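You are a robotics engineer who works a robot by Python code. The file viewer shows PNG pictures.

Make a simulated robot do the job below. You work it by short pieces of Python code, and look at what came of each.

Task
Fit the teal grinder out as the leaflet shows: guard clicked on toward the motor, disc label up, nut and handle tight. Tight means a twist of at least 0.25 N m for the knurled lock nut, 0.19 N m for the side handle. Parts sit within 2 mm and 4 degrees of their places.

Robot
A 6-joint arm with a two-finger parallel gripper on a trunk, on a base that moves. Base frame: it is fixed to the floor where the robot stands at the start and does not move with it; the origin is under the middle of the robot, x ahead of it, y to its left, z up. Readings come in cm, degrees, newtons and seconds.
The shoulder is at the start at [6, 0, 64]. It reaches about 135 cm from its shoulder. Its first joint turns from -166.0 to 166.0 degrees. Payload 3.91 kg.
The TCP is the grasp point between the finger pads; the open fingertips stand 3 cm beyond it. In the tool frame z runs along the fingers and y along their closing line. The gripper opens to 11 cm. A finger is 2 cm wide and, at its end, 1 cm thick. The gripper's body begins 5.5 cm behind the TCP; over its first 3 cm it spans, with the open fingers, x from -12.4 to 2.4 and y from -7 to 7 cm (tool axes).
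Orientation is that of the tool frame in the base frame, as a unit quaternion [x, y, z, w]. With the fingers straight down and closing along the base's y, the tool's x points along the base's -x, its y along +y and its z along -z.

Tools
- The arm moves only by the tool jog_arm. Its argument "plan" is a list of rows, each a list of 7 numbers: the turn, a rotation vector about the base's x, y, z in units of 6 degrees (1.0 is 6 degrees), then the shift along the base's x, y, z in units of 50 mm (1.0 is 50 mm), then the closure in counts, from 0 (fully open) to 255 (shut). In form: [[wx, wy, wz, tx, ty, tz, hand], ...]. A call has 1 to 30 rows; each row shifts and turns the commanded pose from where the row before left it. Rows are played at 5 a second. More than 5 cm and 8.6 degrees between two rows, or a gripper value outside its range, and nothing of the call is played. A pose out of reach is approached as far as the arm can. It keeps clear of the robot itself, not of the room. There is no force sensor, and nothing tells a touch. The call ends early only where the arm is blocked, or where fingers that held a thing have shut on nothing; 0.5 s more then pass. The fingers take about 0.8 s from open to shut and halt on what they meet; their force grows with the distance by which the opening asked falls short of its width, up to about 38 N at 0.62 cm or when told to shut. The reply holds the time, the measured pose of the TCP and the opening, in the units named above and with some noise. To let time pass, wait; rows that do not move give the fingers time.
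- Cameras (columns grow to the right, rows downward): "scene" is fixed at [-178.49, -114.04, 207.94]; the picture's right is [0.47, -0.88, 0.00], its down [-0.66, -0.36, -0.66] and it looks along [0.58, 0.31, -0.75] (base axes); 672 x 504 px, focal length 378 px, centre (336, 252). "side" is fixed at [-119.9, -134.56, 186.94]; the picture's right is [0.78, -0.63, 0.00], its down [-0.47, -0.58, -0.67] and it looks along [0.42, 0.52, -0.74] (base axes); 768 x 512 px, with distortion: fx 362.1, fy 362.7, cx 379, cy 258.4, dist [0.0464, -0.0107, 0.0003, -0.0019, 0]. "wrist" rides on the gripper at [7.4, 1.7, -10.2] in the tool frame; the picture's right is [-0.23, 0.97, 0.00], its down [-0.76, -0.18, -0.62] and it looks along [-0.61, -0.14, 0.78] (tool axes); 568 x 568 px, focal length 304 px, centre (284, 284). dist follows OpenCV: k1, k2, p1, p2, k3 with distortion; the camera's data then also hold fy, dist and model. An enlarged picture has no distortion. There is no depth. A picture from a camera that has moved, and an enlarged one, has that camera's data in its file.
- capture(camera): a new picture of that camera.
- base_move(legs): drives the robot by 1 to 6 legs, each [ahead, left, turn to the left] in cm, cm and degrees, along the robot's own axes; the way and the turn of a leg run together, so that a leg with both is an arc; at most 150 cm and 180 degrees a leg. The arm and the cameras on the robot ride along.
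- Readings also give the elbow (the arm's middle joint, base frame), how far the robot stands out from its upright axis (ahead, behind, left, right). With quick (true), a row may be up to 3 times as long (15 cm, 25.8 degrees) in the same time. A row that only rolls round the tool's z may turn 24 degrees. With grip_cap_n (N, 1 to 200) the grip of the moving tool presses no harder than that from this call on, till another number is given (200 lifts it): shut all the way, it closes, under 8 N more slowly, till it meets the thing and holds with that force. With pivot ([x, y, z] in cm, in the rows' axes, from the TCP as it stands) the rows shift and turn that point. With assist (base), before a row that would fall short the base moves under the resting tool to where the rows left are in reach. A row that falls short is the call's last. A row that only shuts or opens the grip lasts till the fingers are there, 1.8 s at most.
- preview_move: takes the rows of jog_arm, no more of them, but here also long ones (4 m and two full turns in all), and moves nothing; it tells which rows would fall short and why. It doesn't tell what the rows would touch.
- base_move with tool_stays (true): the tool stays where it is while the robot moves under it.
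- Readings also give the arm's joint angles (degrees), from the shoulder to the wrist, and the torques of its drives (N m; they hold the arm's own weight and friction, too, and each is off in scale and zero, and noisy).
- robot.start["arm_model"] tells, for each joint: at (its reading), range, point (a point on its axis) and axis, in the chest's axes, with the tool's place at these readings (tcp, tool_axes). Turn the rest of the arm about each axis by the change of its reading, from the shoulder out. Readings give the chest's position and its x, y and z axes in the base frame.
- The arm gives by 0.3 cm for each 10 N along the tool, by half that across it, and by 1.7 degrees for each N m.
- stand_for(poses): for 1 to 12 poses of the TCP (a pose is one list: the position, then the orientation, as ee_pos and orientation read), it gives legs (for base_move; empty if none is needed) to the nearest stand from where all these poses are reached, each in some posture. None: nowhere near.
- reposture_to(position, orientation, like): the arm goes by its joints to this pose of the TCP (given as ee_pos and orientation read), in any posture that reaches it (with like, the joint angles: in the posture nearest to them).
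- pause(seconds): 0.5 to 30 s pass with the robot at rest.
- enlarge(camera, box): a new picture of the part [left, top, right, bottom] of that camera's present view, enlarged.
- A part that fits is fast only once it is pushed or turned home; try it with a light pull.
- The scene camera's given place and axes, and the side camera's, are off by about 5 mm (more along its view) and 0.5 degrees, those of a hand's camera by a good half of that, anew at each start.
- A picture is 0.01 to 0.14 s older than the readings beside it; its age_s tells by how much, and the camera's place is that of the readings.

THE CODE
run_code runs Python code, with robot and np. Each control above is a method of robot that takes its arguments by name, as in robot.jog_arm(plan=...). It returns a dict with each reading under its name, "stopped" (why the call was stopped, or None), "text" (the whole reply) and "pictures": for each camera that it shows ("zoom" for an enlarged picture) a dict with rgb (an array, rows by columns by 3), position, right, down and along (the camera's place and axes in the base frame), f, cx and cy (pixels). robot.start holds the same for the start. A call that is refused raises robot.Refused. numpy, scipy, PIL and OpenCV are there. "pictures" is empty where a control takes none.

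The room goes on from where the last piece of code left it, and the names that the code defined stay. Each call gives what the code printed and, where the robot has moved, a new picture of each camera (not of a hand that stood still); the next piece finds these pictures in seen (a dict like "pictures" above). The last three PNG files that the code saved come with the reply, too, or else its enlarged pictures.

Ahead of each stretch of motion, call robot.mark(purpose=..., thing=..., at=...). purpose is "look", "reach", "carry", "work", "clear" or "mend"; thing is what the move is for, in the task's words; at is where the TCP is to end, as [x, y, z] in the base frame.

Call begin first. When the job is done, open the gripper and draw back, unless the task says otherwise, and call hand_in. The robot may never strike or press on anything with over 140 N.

Request:
begin()

```text
The code runs in /workdir/runs/start0.
t: 0.0
ee_pos: [48.28, -5.48, 114.0]
orientation: [0.001, 1.0, 0.0, -0.001]
finger_gap: 11.01
joint angles: [7.3, -15.2, 0.0, 97.2, 0.0, 98.0, -7.3]
joint torques: [0.66, -8.34, -0.5, -20.49, 0.07, -0.09, 0.0]
elbow: [-4.91, 1.58, 122.37]
robot x, y, heading: [-0.27, 0.09, -0.0]
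stands out: [60.9, 30.5, 30.5, 30.5]
chest position: [6.1, 0.0, 63.92]
chest axes: [[1.0, 0.0, -0.0017], [0.0, 1.0, 0.0001], [0.0017, -0.0001, 1.0]]
at 0 s; pictures: scene, wrist, side
```

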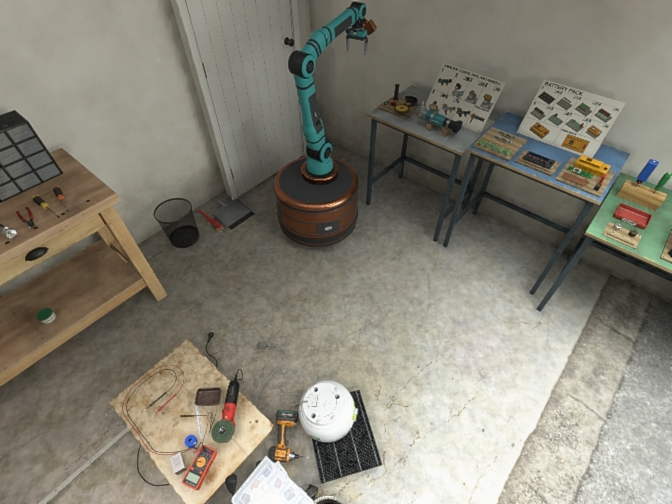

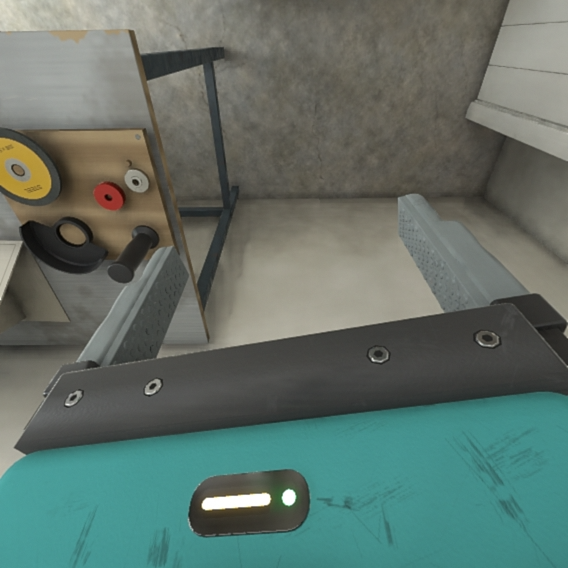

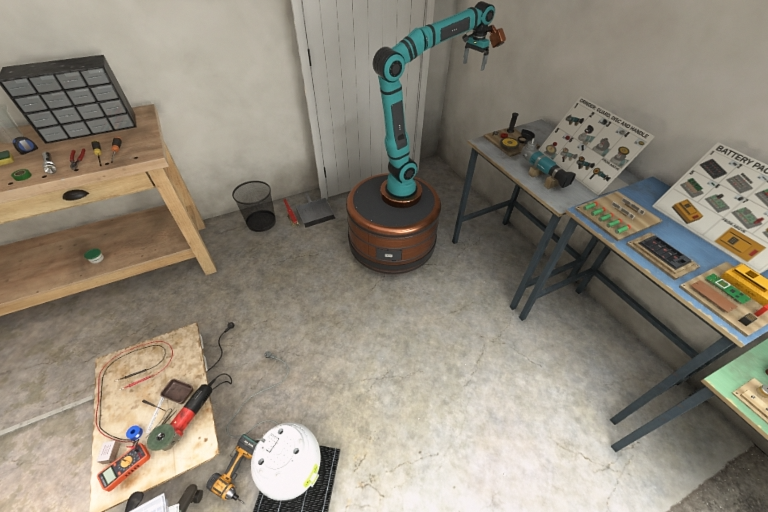

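```python
from PIL import Image
import json
print(robot.start['arm_model'])
print({k:v for k,v in robot.start.items() if k not in('pictures','arm_model')})
def sv(p,name): Image.fromarray(p['rgb']).save(name)
r=robot.enlarge(camera='side',box=[545,90,665,200]); z1=r['pictures']['zoom']; sv(z1,'a.png'); print(z1['rgb'].shape)
r=robot.enlarge(camera='scene',box=[420,55,512,140]); z2=r['pictures']['zoom']; sv(z2,'b.png')
r=robot.enlarge(camera='side',box=[475,100,585,200]); z3=r['pictures']['zoom']; sv(z3,'c.png')
print({k:v for k,v in z3.items() if k!='rgb'})
```

```text
{'at': [7.29, -15.23, 0.0, 97.21, -0.01, 97.98, -7.3], 'range': [[-164.0, 164.0], [-84.0, 118.0], [0.0, 0.0], [2.0, 147.0], [-164.0, 164.0], [-115.0, 115.0], [-172.0, 172.0]], 'point': [[-0.08, 0.0, -14.94], [-0.11, 0.01, 0.06], [-4.77, 0.6, 17.21], [-11.23, 1.42, 58.46], [5.32, -0.7, 65.51], [41.86, -5.37, 70.76], [41.88, -5.37, 63.76]], 'axis': [[0.0017, -0.0001, -1.0], [0.1269, 0.9919, 0.0001], [0.0, 0.0, 0.0], [0.1269, 0.9919, 0.0001], [0.982, -0.1256, 0.1413], [0.1269, 0.9919, 0.0], [0.0024, -0.0003, -1.0]], 'slides': [False, False, False, False, False, False, False], 'tcp': [41.91, -5.38, 50.26], 'tool_axes': [[-1.0, -0.0002, -0.0024], [-0.0002, 1.0, -0.0003], [0.0024, -0.0003, -1.0]]}
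{'stopped': None, 'text': 't: 0.0\nee_pos: [48.28, -5.48, 114.0]\norientation: [0.001, 1.0, 0.0, -0.001]\nfinger_gap: 11.01\njoint angles: [7.3, -15.2, 0.0, 97.2, 0.0, 98.0, -7.3]\njoint torques: [0.66, -8.34, -0.5, -20.49, 0.07, -0.09, 0.0]\nelbow: [-4.91, 1.58, 122.37]\nrobot x, y, heading: [-0.27, 0.09, -0.0]\nstands out: [60.9, 30.5, 30.5, 30.5]\nchest position: [6.1, 0.0, 63.92]\nchest axes: [[1.0, 0.0, -0.0017], [0.0, 1.0, 0.0001], [0.0017, -0.0001, 1.0]]', 't': 0.0, 'ee_pos': [48.28, -5.48, 114.0], 'orientation': [0.001, 1.0, 0.0, -0.001], 'finger_gap': 11.01, 'joint angles': [7.3, -15.2, 0.0, 97.2, 0.0, 98.0, -7.3], 'joint torques': [0.66, -8.34, -0.5, -20.49, 0.07, -0.09, 0.0], 'elbow': [-4.91, 1.58, 122.37], 'robot x, y, heading': [-0.27, 0.09, -0.0], 'stands out': [60.9, 30.5, 30.5, 30.5], 'chest position': [6.1, 0.0, 63.92], 'chest axes': [[1.0, 0.0, -0.0017], [0.0, 1.0, 0.0001], [0.0017, -0.0001, 1.0]]}
(512, 768, 3)
{'position': array([-119.9 , -134.56,  186.94]), 'right': array([ 0.7789, -0.6272,  0.    ]), 'down': array([-0.4652, -0.5777, -0.6708]), 'along': array([ 0.4207,  0.5224, -0.7417]), 'f': 1872.3, 'cx': -389.1, 'cy': 809.7, 'age_s': 0.018}
at 0 s; pictures: a.png, b.png, c.png
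```

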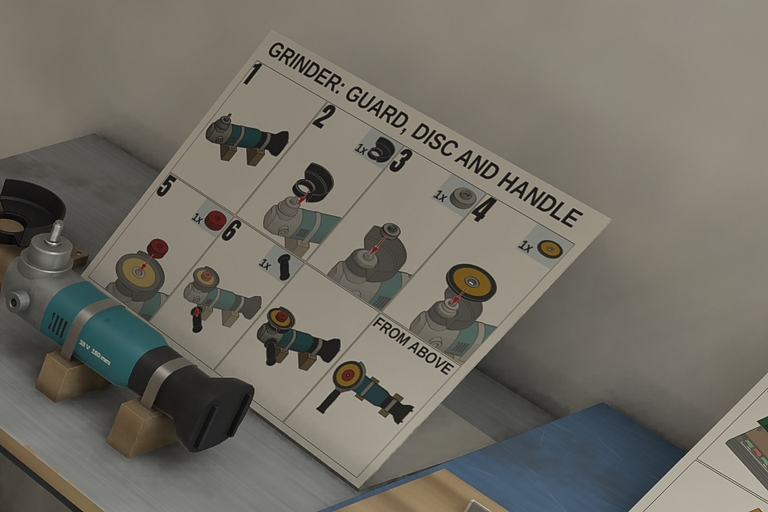

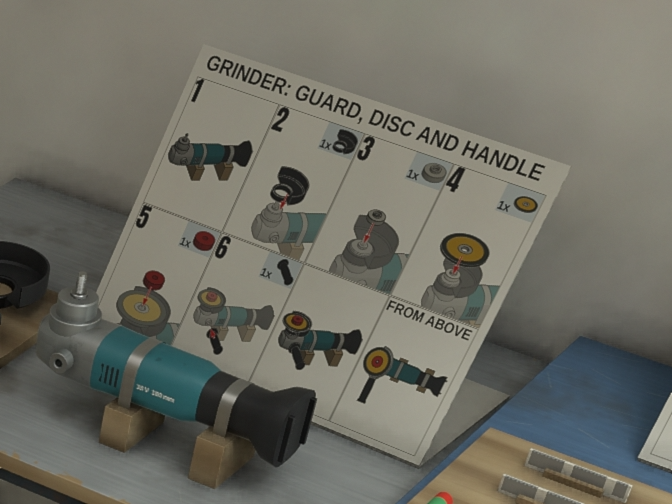

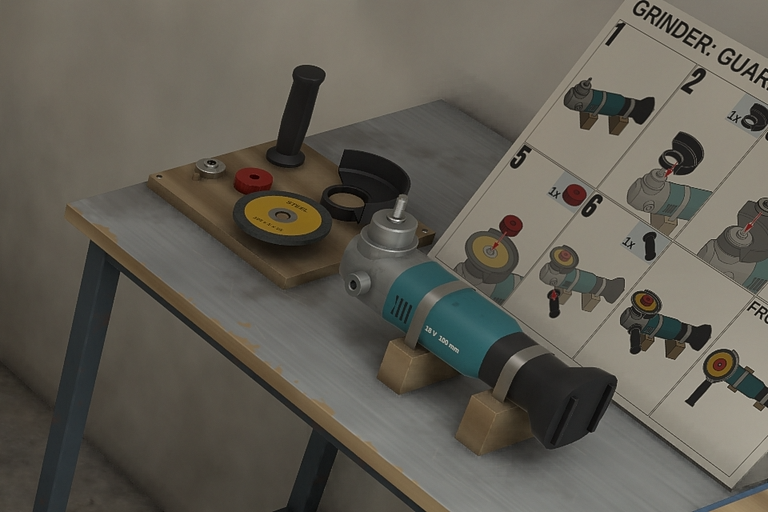

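```python
def zoom(cam,box,name=None,up=1):
    r=robot.enlarge(camera=cam,box=box); z=r['pictures']['zoom']
    if name:
        im=Image.fromarray(z['rgb'])
        if up!=1: im=im.resize((int(im.width*up),int(im.height*up)),Image.LANCZOS)
        im.save(name)
    return z
za=zoom('side',[570,108,640,155],'a.png',1.5)
zb=zoom('side',[552,122,622,185],'b.png',1.5)
zc=zoom('scene',[430,68,502,132],'c.png',1.7)
```

```text
at 0 s; pictures: a.png, b.png, c.png
```

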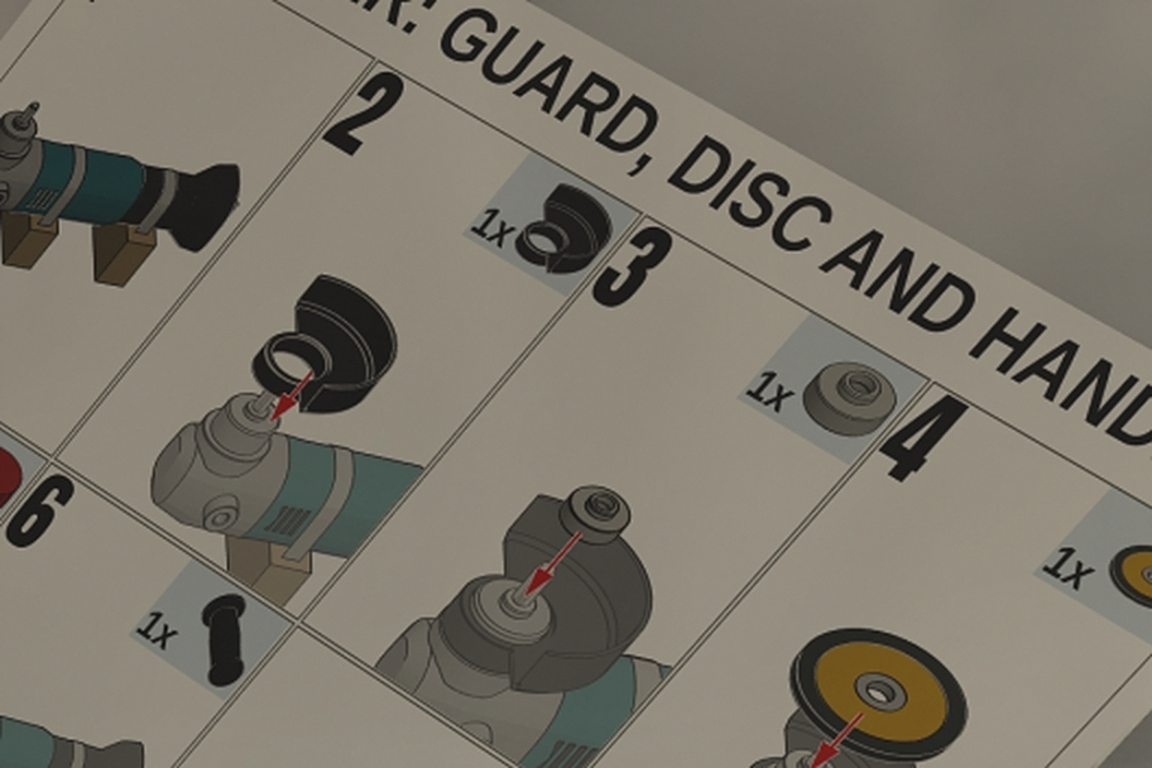

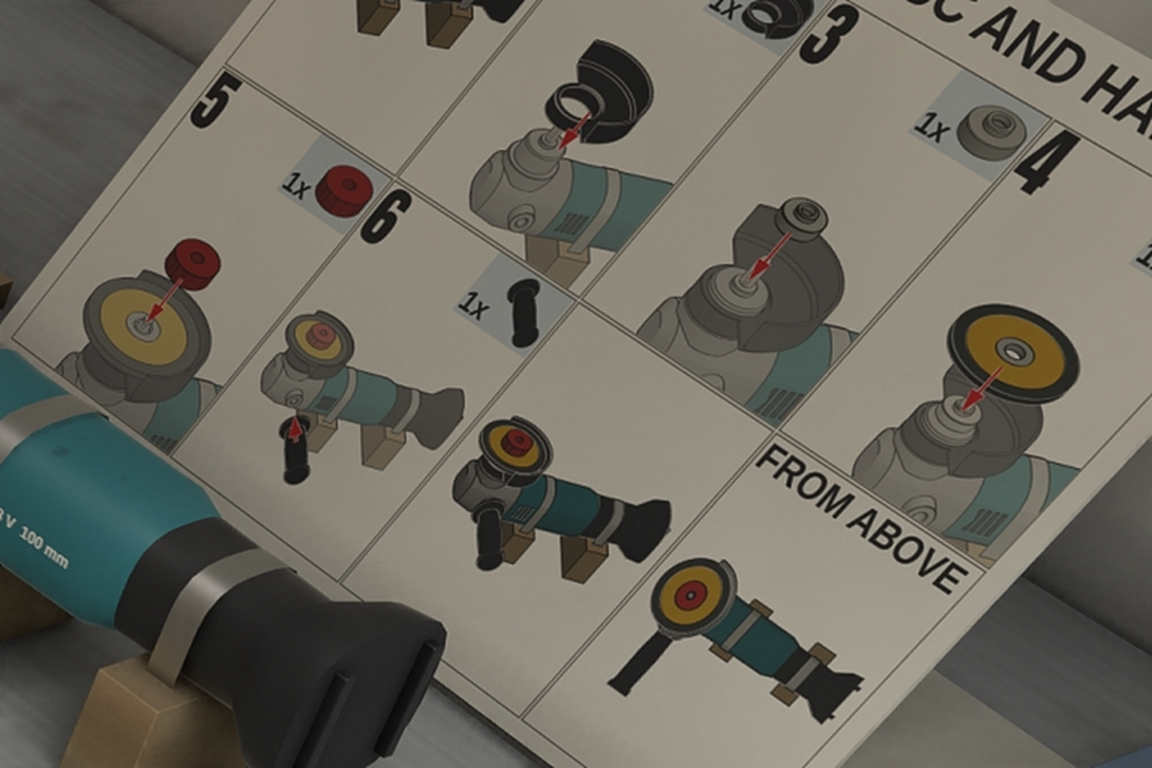

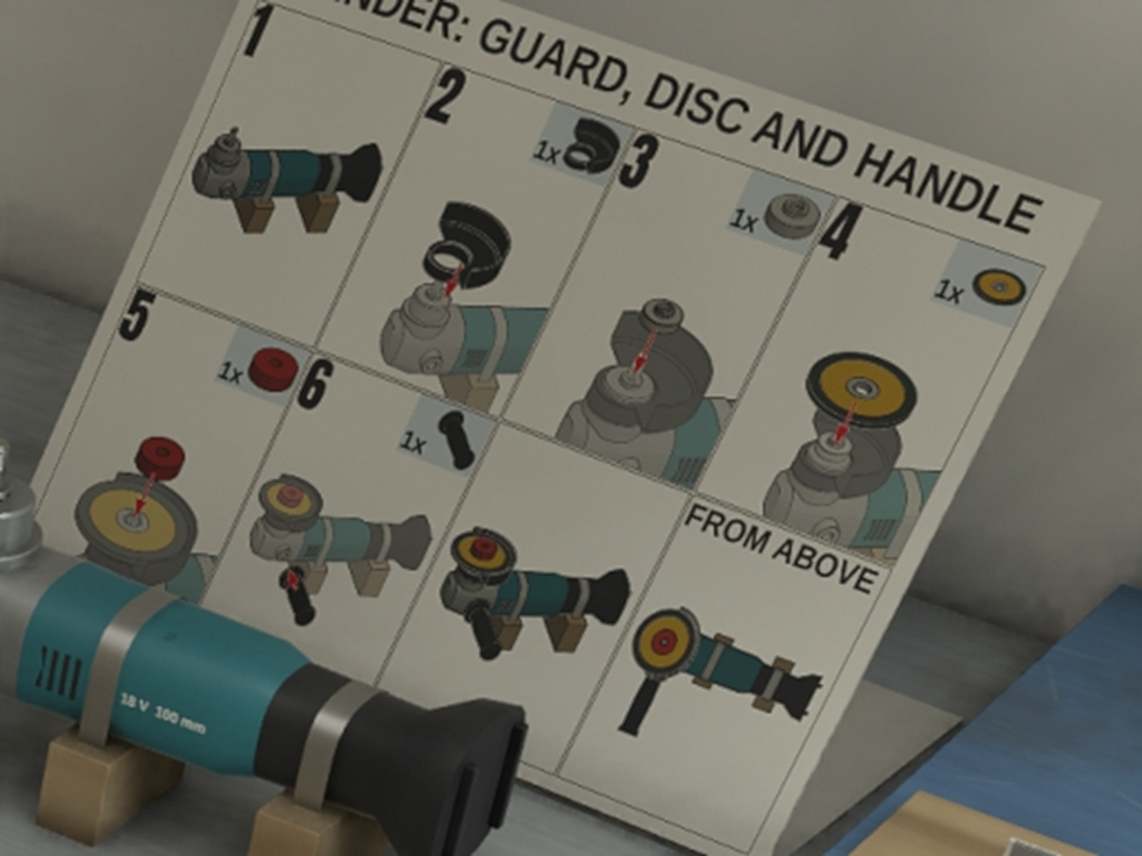

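```python
s1=zoom('side',[483,108,555,172],'a.png',1.5)
c1=zoom('scene',[376,78,442,130],'b.png',1.5)
w1=zoom('wrist',[0,110,190,300],'c.png',1.5)
for z in (s1,c1,w1): print({k:v for k,v in z.items() if k!='rgb'}, z['rgb'].shape)
```

```text
{'position': array([-119.9 , -134.56,  186.94]), 'right': array([ 0.7789, -0.6272,  0.    ]), 'down': array([-0.4652, -0.5777, -0.6708]), 'along': array([ 0.4207,  0.5224, -0.7417]), 'f': 2924.4, 'cx': -737.2, 'cy': 1201.4, 'age_s': 0.018} (512, 768, 3)
{'position': array([-178.49, -114.04,  207.94]), 'right': array([ 0.4736, -0.8807,  0.    ]), 'down': array([-0.6609, -0.3554, -0.6611]), 'along': array([ 0.5822,  0.3131, -0.7503]), 'f': 3662.8, 'cx': -371.5, 'cy': 1686.5, 'age_s': 0.028} (504, 672, 3)
{'position': array([ 40.91,  -3.7 , 124.35]), 'right': array([ 2.262e-01,  9.741e-01, -1.000e-04]), 'down': array([ 0.7625, -0.1771,  0.6222]), 'along': array([ 0.6061, -0.1409, -0.7828]), 'f': 910.2, 'cx': 849.0, 'cy': 520.2, 'age_s': 0.038} (568, 568, 3)
at 0 s; pictures: a.png, b.png, c.png
```

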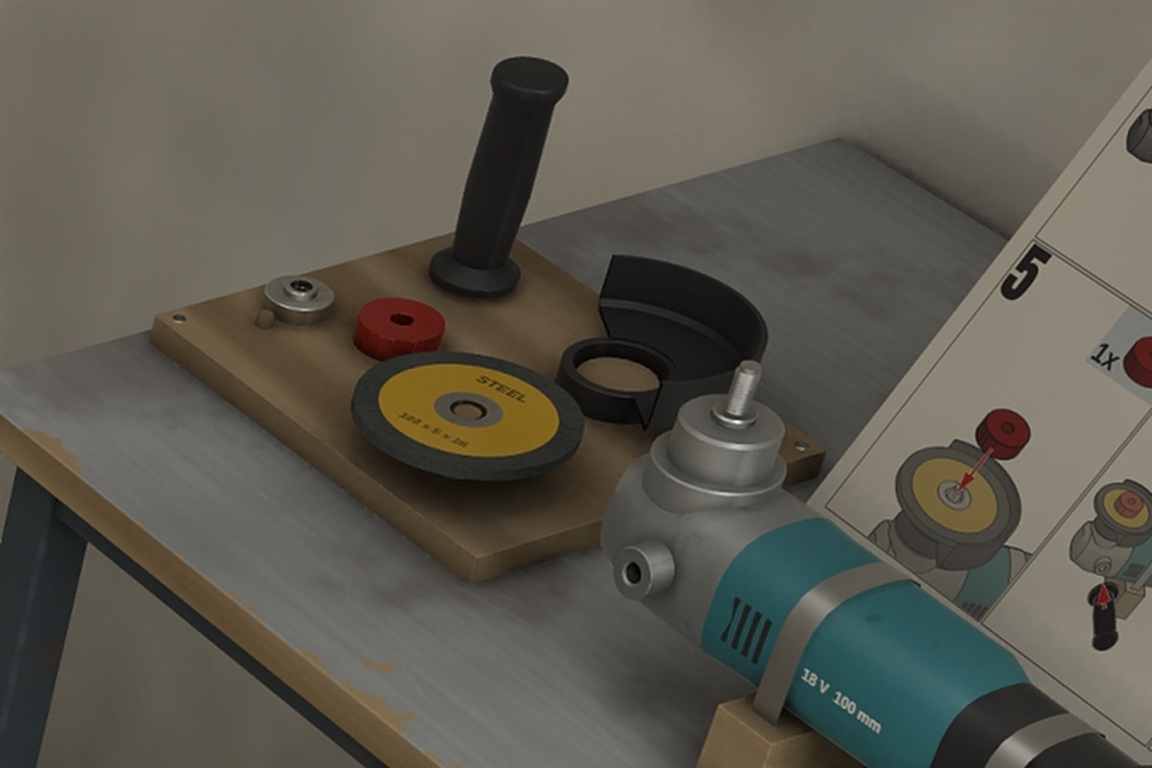

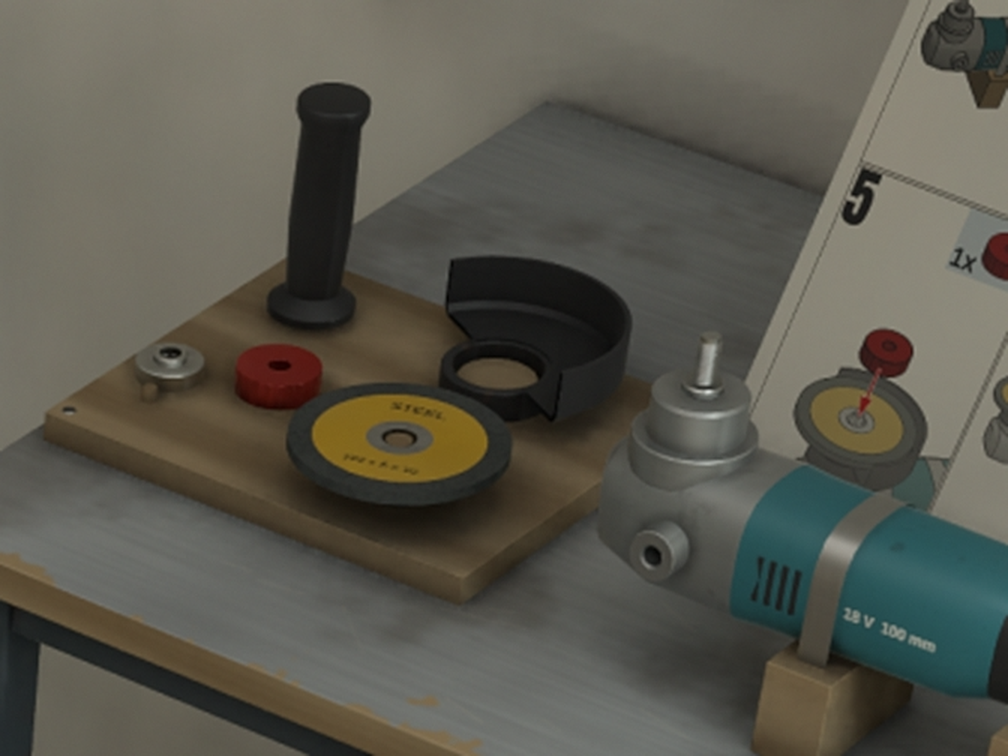

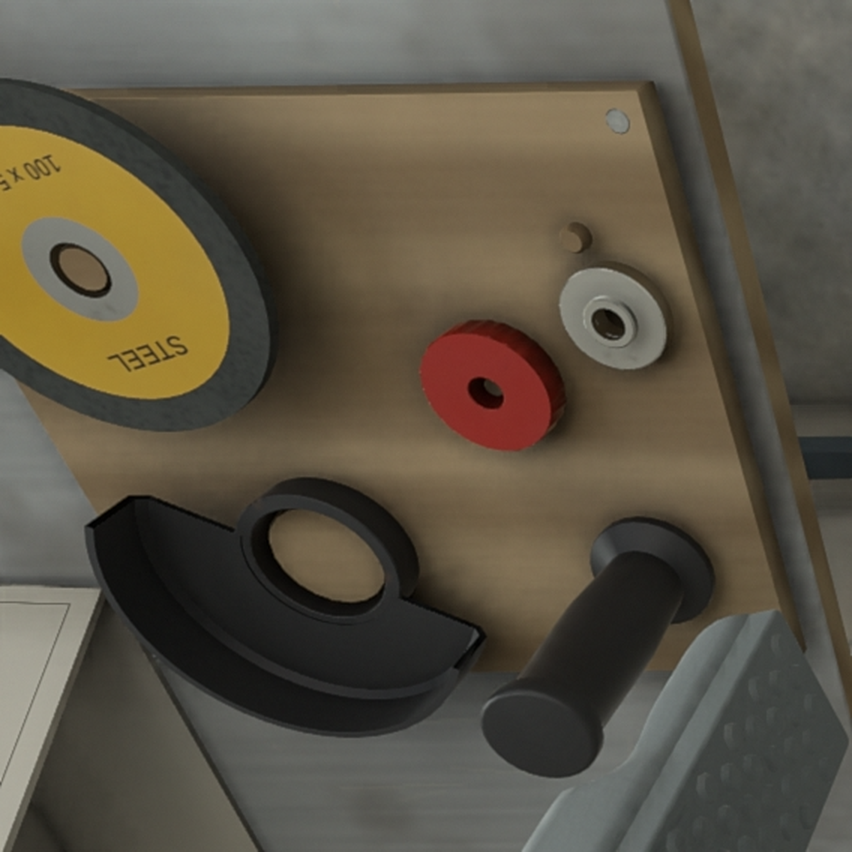

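```python
from scipy.spatial.transform import Rotation as Rot
from scipy.optimize import least_squares
np.set_printoptions(precision=3,suppress=True,linewidth=150)
def ray(p,uv,up=1):
    u=(uv[0]+.5)/up-.5 if up!=1 else uv[0]; v=(uv[1]+.5)/up-.5 if up!=1 else uv[1]
    d=np.array(p['along'])+np.array(p['right'])*(u-p['cx'])/p['f']+np.array(p['down'])*(v-p['cy'])/p['f']
    return np.array(p['position'],float),d/np.linalg.norm(d)
def proj(p,X,up=1):
    d=np.asarray(X,float)-np.array(p['position']); z=d@np.array(p['along'])
    uv=np.stack([p['cx']+p['f']*(d@np.array(p['right']))/z,p['cy']+p['f']*(d@np.array(p['down']))/z],-1)
    return (uv+.5)*up-.5
def tri(rs):
    A=sum(np.eye(3)-np.outer(d,d) for o,d in rs); b=sum((np.eye(3)-np.outer(d,d))@o for o,d in rs)
    X=np.linalg.solve(A,b); return X,[round(float(np.linalg.norm(np.cross(X-o,d))),2) for o,d in rs]
def onz(p,uv,z,up=1):
    o,d=ray(p,uv,up); return o+d*(z-o[2])/d[2]
S=dict(fl=(301,285),nut=(401,319),disc=(468,409),ring=(617,365),htop=(530,75),screw=(179,318),sp=(749,367),hole=(633,572),corner=(476,560))
C=dict(fl=(170,352),nut=(279,365),disc=(399,437),ring=(499,365),htop=(334,100),screw=(69,409),sp=(710,337),hole=(653,555),corner=(465,574))
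W=dict(fl=(608,323),nut=(486,392),disc=(80,269),ring=(318,555),htop=(541,733),screw=(618,121))
for k in S:
    rs=[ray(s1,S[k],1.5),ray(c1,C[k],1.5)]
    print(k,*tri(rs),end=' | ')
    if k in W: print(*tri(rs+[ray(w1,W[k],1.5)]), *tri([rs[0],ray(w1,W[k],1.5)]),*tri([rs[1],ray(w1,W[k],1.5)]))
    else: print()
```

```text
fl [ 45.802 -30.677  86.284] [0.83, 0.83] | [ 51.322 -27.649  82.87 ] [0.78, 1.34, 0.64] [ 51.124 -27.386  82.119] [0.03, 0.03] [ 51.465 -27.631  83.377] [0.96, 0.96]
nut [ 46.555 -35.632  86.519] [0.84, 0.84] | [ 52.458 -32.595  82.884] [0.79, 1.38, 0.65] [ 52.236 -32.335  82.166] [0.05, 0.05] [ 52.633 -32.594  83.336] [0.99, 0.99]
disc [ 40.117 -43.743  88.115] [0.84, 0.84] | [ 46.034 -40.889  84.4  ] [0.8, 1.38, 0.62] [ 45.761 -40.664  83.726] [0.07, 0.07] [ 46.266 -40.877  84.813] [0.98, 0.98]
ring [ 49.26  -44.933  87.494] [0.89, 0.89] | [ 56.455 -41.652  83.102] [0.79, 1.58, 0.82] [ 56.173 -41.323  82.383] [0.01, 0.01] [ 56.677 -41.709  83.451] [1.2, 1.2]
htop [ 54.591 -33.88   94.764] [0.91, 0.91] | [ 60.05  -31.142  91.696] [0.77, 1.4, 0.66] [ 59.837 -30.89   91.018] [0.06, 0.06] [ 60.22  -31.179  92.073] [1.02, 1.02]
screw [ 40.892 -28.001  85.195] [0.81, 0.81] | [ 46.275 -24.884  81.781] [0.8, 1.32, 0.62] [ 46.059 -24.615  81.004] [0.02, 0.02] [ 46.444 -24.854  82.343] [0.92, 0.92]
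sp [ 34.897 -57.923  98.322] [0.88, 0.88] | 
hole [ 29.856 -58.552  91.459] [0.83, 0.83] | 
corner [ 34.006 -49.517  86.09 ] [0.94, 0.94] |
at 0 s; pictures: none, as the robot has not moved
```

```python
def gam(z,name,up=2,g=0.6):
    a=(255*(z['rgb']/255.)**g).astype(np.uint8); im=Image.fromarray(a); im=im.resize((int(im.width*up),int(im.height*up)),Image.BICUBIC); im.save(name); return im
wg0=zoom('wrist',[15,195,115,295]); gam(wg0,'a.png')
sg0=zoom('side',[505,118,555,168]); print(sg0['f']); gam(sg0,'b.png')
cg0=zoom('scene',[400,90,434,122]); print(cg0['f']); gam(cg0,'c.png')
```

```text
3744.6
5952.1
at 0 s; pictures: a.png, b.png, c.png
```

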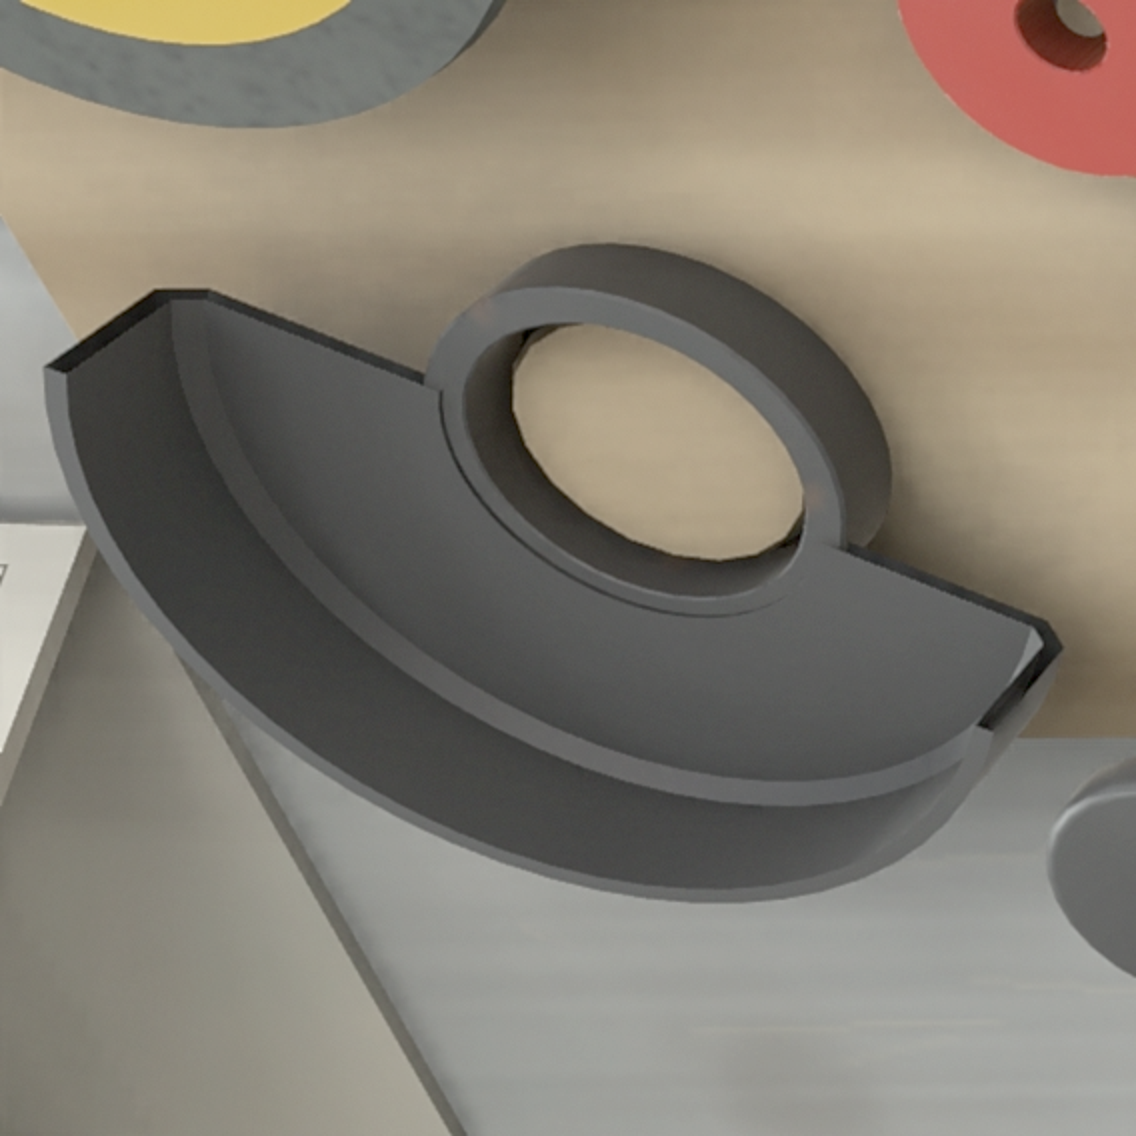

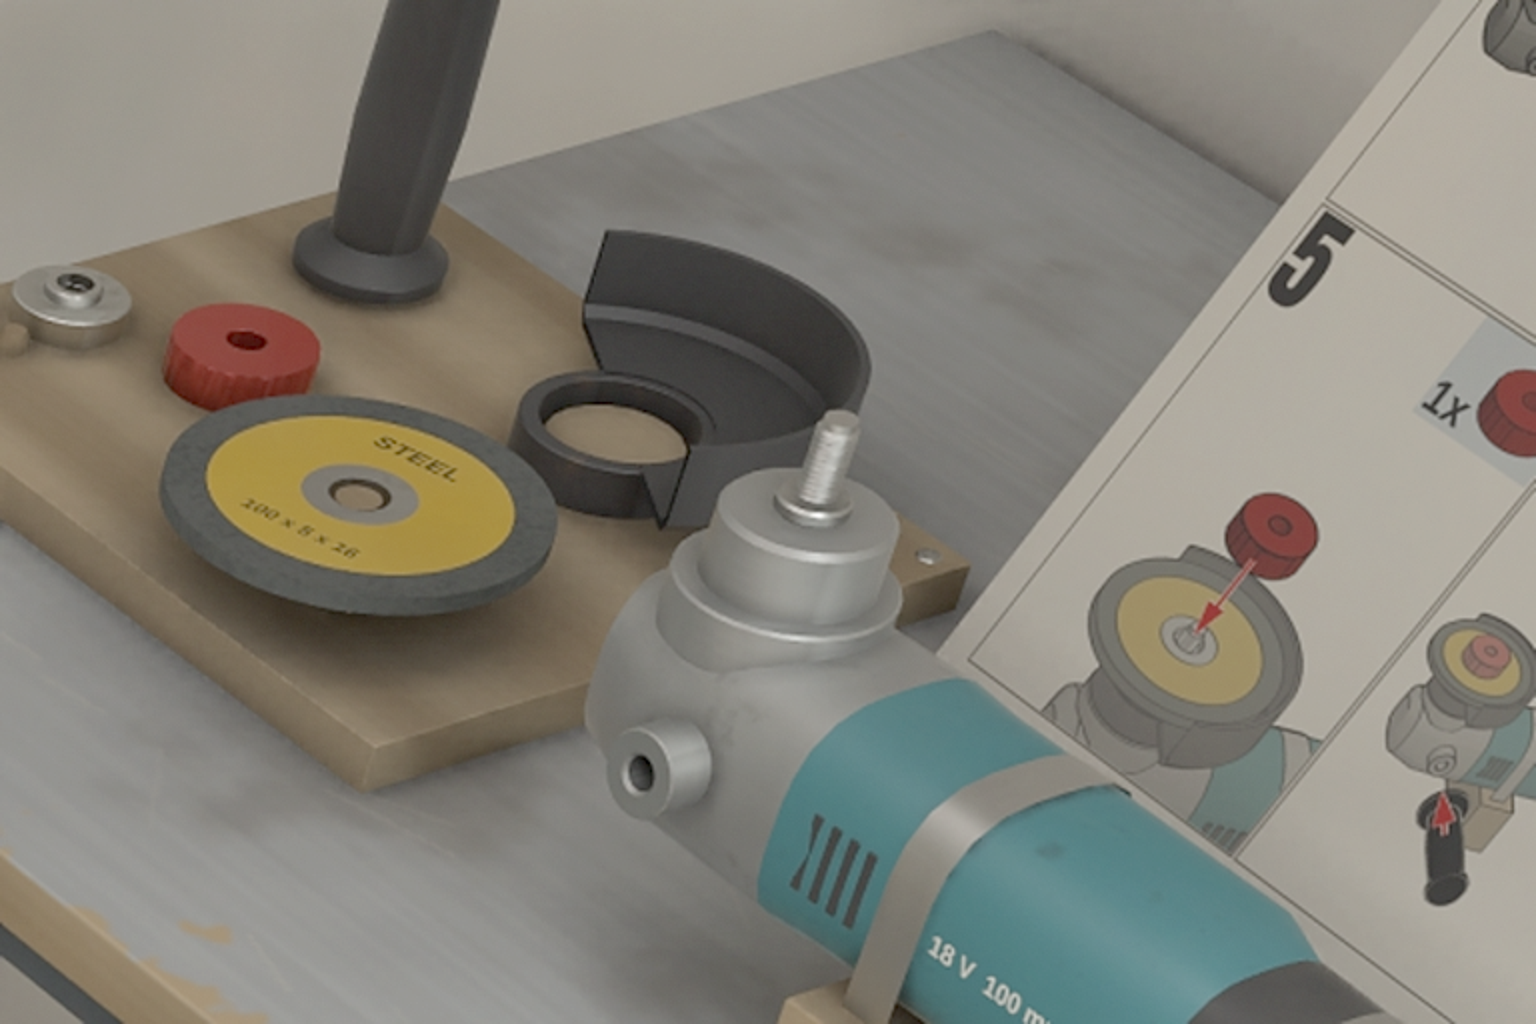

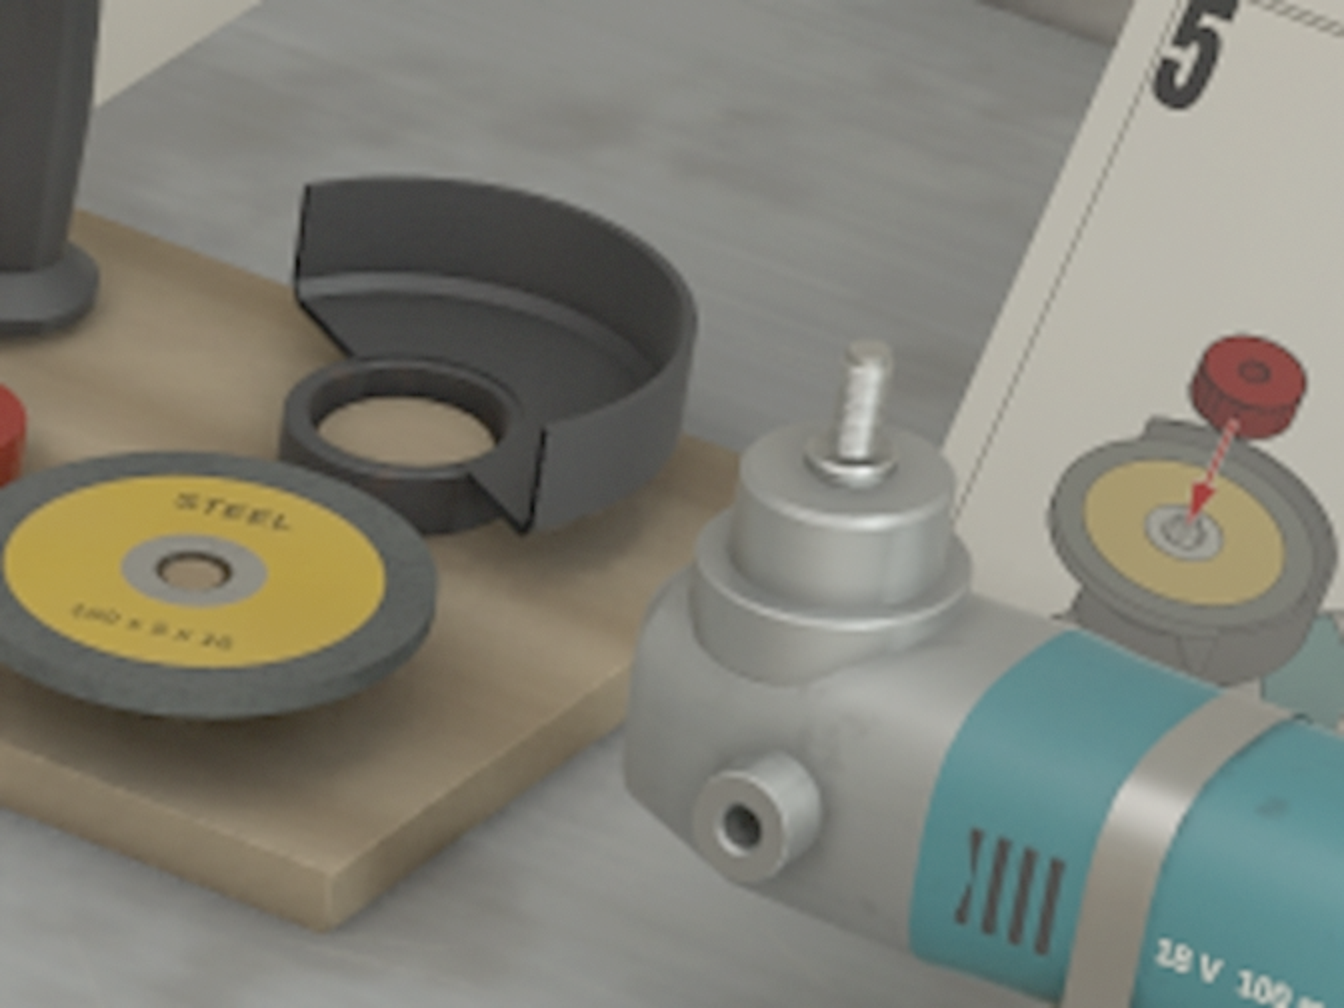

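```python
A=tri([ray(wg0,(57,370),2),ray(sg0,(689,450),2)]);B=tri([ray(wg0,(986,730),2),ray(sg0,(607,232),2)]);print(A,B)
print(tri([ray(wg0,(158,292),2),ray(sg0,(662,528),2)]),tri([ray(wg0,(1058,648),2),ray(sg0,(584,310),2)]))
def fitc(P):
    P=np.asarray(P)[:,:2]; M=np.c_[2*P,np.ones(len(P))]; s=np.linalg.lstsq(M,(P**2).sum(1),rcond=None)[0]; r=np.sqrt(s[2]+s[0]**2+s[1]**2)
    return s[:2],r,np.std(np.linalg.norm(P-s[:2],axis=1)-r)
zt=(A[0][2]+B[0][2])/2
print('wall outer',fitc([onz(wg0,u,zt,2) for u in [(46,368),(75,510),(175,650),(350,785),(560,877),(730,901),(900,860),(993,733)]]))
print('ring inner',fitc([onz(wg0,u,82.38,2) for u in [(463,405),(570,322),(700,362),(806,510),(700,597),(560,552)]]))
print('ring outer',fitc([onz(wg0,u,82.38,2) for u in [(425,385),(480,300),(560,286),(700,322),(800,410),(845,530)]]))
print('disc',fitc([onz(w1,u,83.73,1.5) for u in [(0,80),(140,135),(240,240),(272,340),(170,431),(30,390)]]))
# tray/table edges
for u in [(476,560),(155,317),(825,449),(179,318),(801,446)]: print(onz(s1,u,81.0,1.5))
print('tray bottom corner',[onz(s1,(471,585),z,1.5) for z in (79.8,79.5,79.2)])
for u in [(66,204),(443,100),(447,508)]: print('table',onz(z3,u,79.6))
# scene-corrected triangulation
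dd=np.mean([np.array(C[k])-proj(c1,tri([ray(s1,S[k],1.5),ray(w1,W[k],1.5)])[0],1.5) for k in W],0); print(dd)
for k in S: print(k,tri([ray(s1,S[k],1.5),ray(c1,np.array(C[k])-dd,1.5)]))
```

```text
(array([ 52.655, -45.592,  84.728]), [0.12, 0.12]) (array([ 60.265, -37.359,  84.724]), [0.08, 0.08])
(array([ 52.573, -45.647,  82.573]), [0.19, 0.19]) (array([ 60.312, -37.406,  82.475]), [0.12, 0.12])
wall outer (array([ 56.472, -41.56 ]), np.float64(5.757590443862734), np.float64(0.03627258523957411))
ring inner (array([ 56.483, -41.534]), np.float64(2.1671186226611114), np.float64(0.017932483726318976))
ring outer (array([ 56.429, -41.447]), np.float64(2.643490739761887), np.float64(0.028540152341596466))
disc (array([ 45.816, -40.71 ]), np.float64(5.095147465251483), np.float64(0.03922451980031548))
[ 40.104 -46.254  81.   ]
[ 45.23  -23.839  81.   ]
[ 59.792 -50.441  81.   ]
[ 46.036 -24.605  81.   ]
[ 59.164 -49.61   81.   ]
tray bottom corner [array([ 40.12 , -46.366,  79.8  ]), array([ 40.568, -46.119,  79.5  ]), array([ 41.017, -45.872,  79.2  ])]
table [ 35.685 -20.644  79.6  ]
table [ 87.807 -32.681  79.6  ]
table [ 22.996 -77.739  79.6  ]
[ 30.327 -40.397]
fl (array([ 51.303, -27.246,  81.97 ]), [0.01, 0.01])
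nut (array([ 52.172, -32.327,  82.166]), [0.01, 0.01])
disc (array([ 45.556, -40.712,  83.827]), [0.04, 0.04])
ring (array([ 55.165, -41.866,  83.074]), [0.07, 0.07])
htop (array([ 60.113, -30.691,  90.883]), [0.06, 0.06])
screw (array([ 46.188, -24.504,  80.875]), [0.02, 0.02])
sp (array([ 39.949, -55.489,  94.565]), [0.13, 0.13])
hole (array([ 35.053, -56.011,  87.282]), [0.08, 0.08])
corner (array([ 39.485, -46.584,  81.599]), [0.17, 0.17])
at 0 s; pictures: none, as the robot has not moved
```

```python
gs=zoom('side',[440,0,530,80]); gam(gs,'a.png',1.5,0.7)
gc=zoom('scene',[325,0,395,62]); gam(gc,'b.png',1.5,0.7)
w0=robot.capture(camera='wrist'); print({k:v for k,v in w0.items() if k!='pictures'}); w0=w0['pictures']['wrist']; gam(w0,'c.png',2,0.8)
for i in range(5):
    r=robot.capture(camera='wrist'); p=r['pictures']['wrist']; print({k:(v.tolist() if hasattr(v,'tolist') else v) for k,v in p.items() if k!='rgb'})
```

```text
{'stopped': None, 'text': 'taken', 'taken': ''}
{'position': [40.91, -3.7, 124.35], 'right': [0.2262, 0.9741, -0.0001], 'down': [0.7625, -0.1771, 0.6222], 'along': [0.6061, -0.1409, -0.7828], 'f': 304.5, 'cx': 284.0, 'cy': 284.0, 'age_s': 0.038}
{'position': [40.91, -3.7, 124.35], 'right': [0.2262, 0.9741, -0.0001], 'down': [0.7625, -0.1771, 0.6222], 'along': [0.6061, -0.1409, -0.7828], 'f': 304.5, 'cx': 284.0, 'cy': 284.0, 'age_s': 0.038}
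{'position': [40.91, -3.7, 124.35], 'right': [0.2262, 0.9741, -0.0001], 'down': [0.7625, -0.1771, 0.6222], 'along': [0.6061, -0.1409, -0.7828], 'f': 304.5, 'cx': 284.0, 'cy': 284.0, 'age_s': 0.038}
{'position': [40.91, -3.7, 124.35], 'right': [0.2262, 0.9741, -0.0001], 'down': [0.7625, -0.1771, 0.6222], 'along': [0.6061, -0.1409, -0.7828], 'f': 304.5, 'cx': 284.0, 'cy': 284.0, 'age_s': 0.038}
{'position': [40.91, -3.7, 124.35], 'right': [0.2262, 0.9741, -0.0001], 'down': [0.7625, -0.1771, 0.6222], 'along': [0.6061, -0.1409, -0.7828], 'f': 304.5, 'cx': 284.0, 'cy': 284.0, 'age_s': 0.038}
at 0 s; pictures: a.png, b.png, c.png
```

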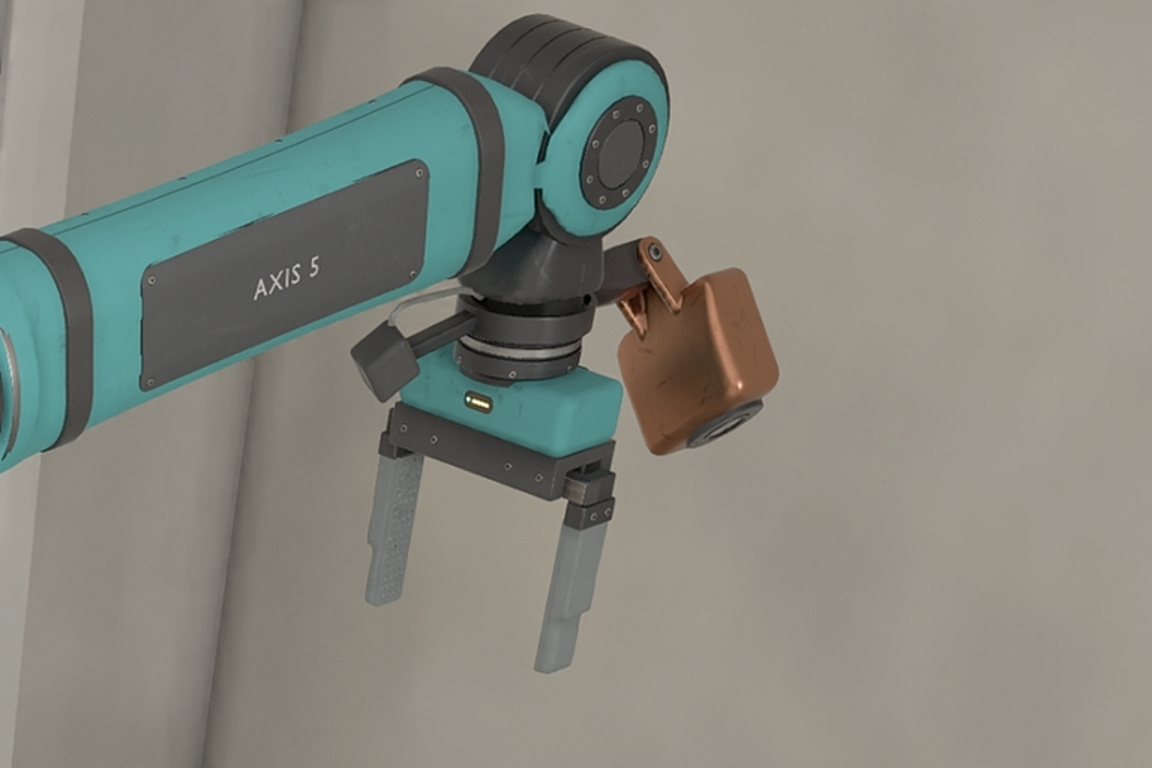

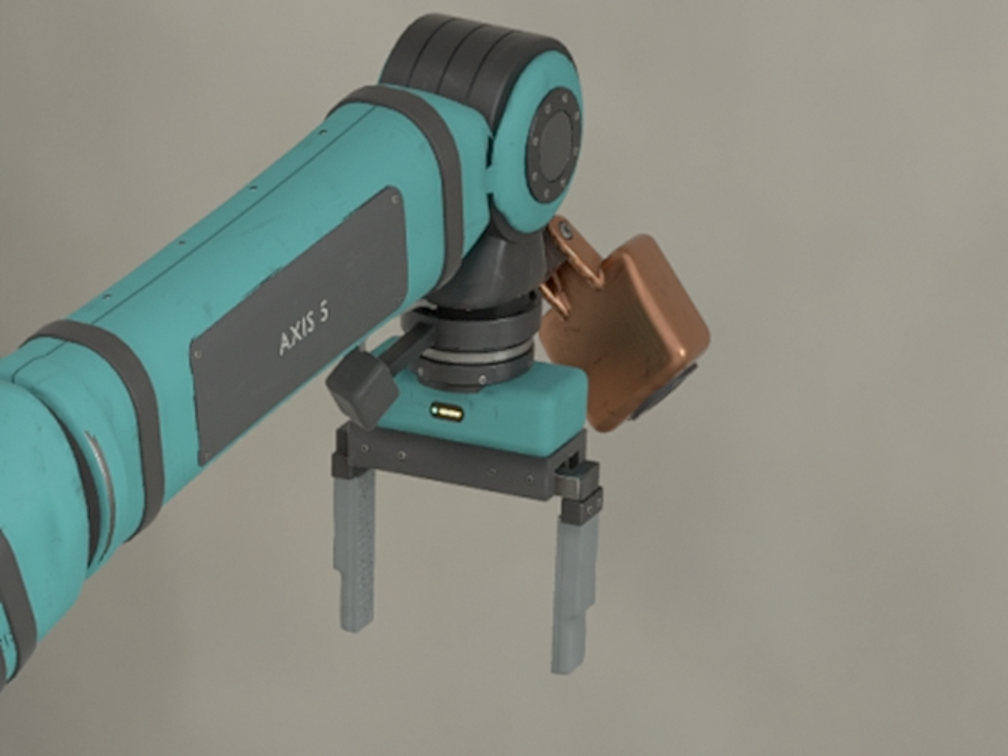

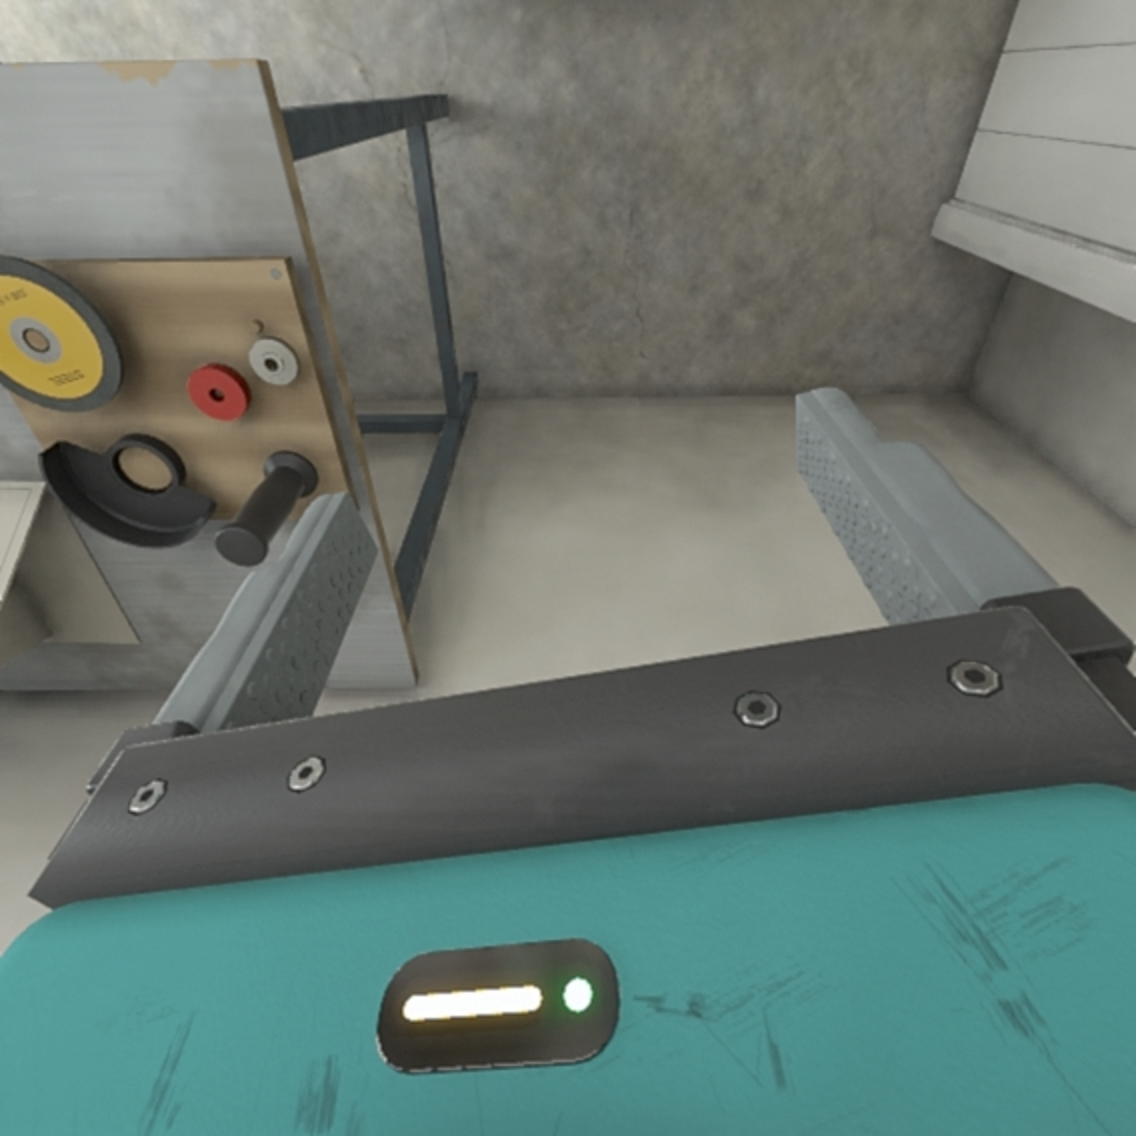

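```python
import time, cv2
from scipy.ndimage import map_coordinates, gaussian_filter
def mosaic(k=4,rows=3):
    # sharp wrist view, k times enlarged, from k x rows tiles
    s=568//k; im=np.zeros((568*rows,568*k,3),np.uint8); meta=[]
    for j in range(rows):
        for i in range(k):
            z=robot.enlarge(camera='wrist',box=[i*s,j*s,(i+1)*s,(j+1)*s])['pictures']['zoom']
            im[j*568:(j+1)*568,i*568:(i+1)*568]=z['rgb']; meta.append((z['f'],z['cx']+i*568,z['cy']+j*568))
    meta=np.array(meta); m=dict(z); m['rgb']=im; m['f'],m['cx'],m['cy']=meta.mean(0); m['spread']=meta.std(0)
    return m
t=time.time(); M0=mosaic(); print(time.time()-t,{k:v for k,v in M0.items() if k!='rgb'})
M0['read']=robot.start
sv(M0,'a.png')
# leaflet corners
zl=z1; zl2=z2
for a,b in [((274,30),(205,45)),((611,219),(569,166)),((358,488),(420,464))]:
    print(tri([ray(z1,a),ray(z2,np.array(b)-dd/1.5*z2['f']/c1['f'])]))
```

```text
9.155026912689209 {'position': array([ 40.91,  -3.7 , 124.35]), 'right': array([ 0.226,  0.974, -0.   ]), 'down': array([ 0.762, -0.177,  0.622]), 'along': array([ 0.606, -0.141, -0.783]), 'f': np.float64(1217.7999999999997), 'cx': np.float64(1136.0), 'cy': np.float64(1136.0), 'age_s': 0.038, 'spread': array([0., 0., 0.])}
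(array([ 71.809, -55.862, 105.833]), [0.21, 0.21])
(array([ 59.274, -96.579, 106.574]), [0.4, 0.4])
(array([ 41.33 , -93.353,  82.705]), [0.27, 0.27])
at 0 s; pictures: none, as the robot has not moved
```

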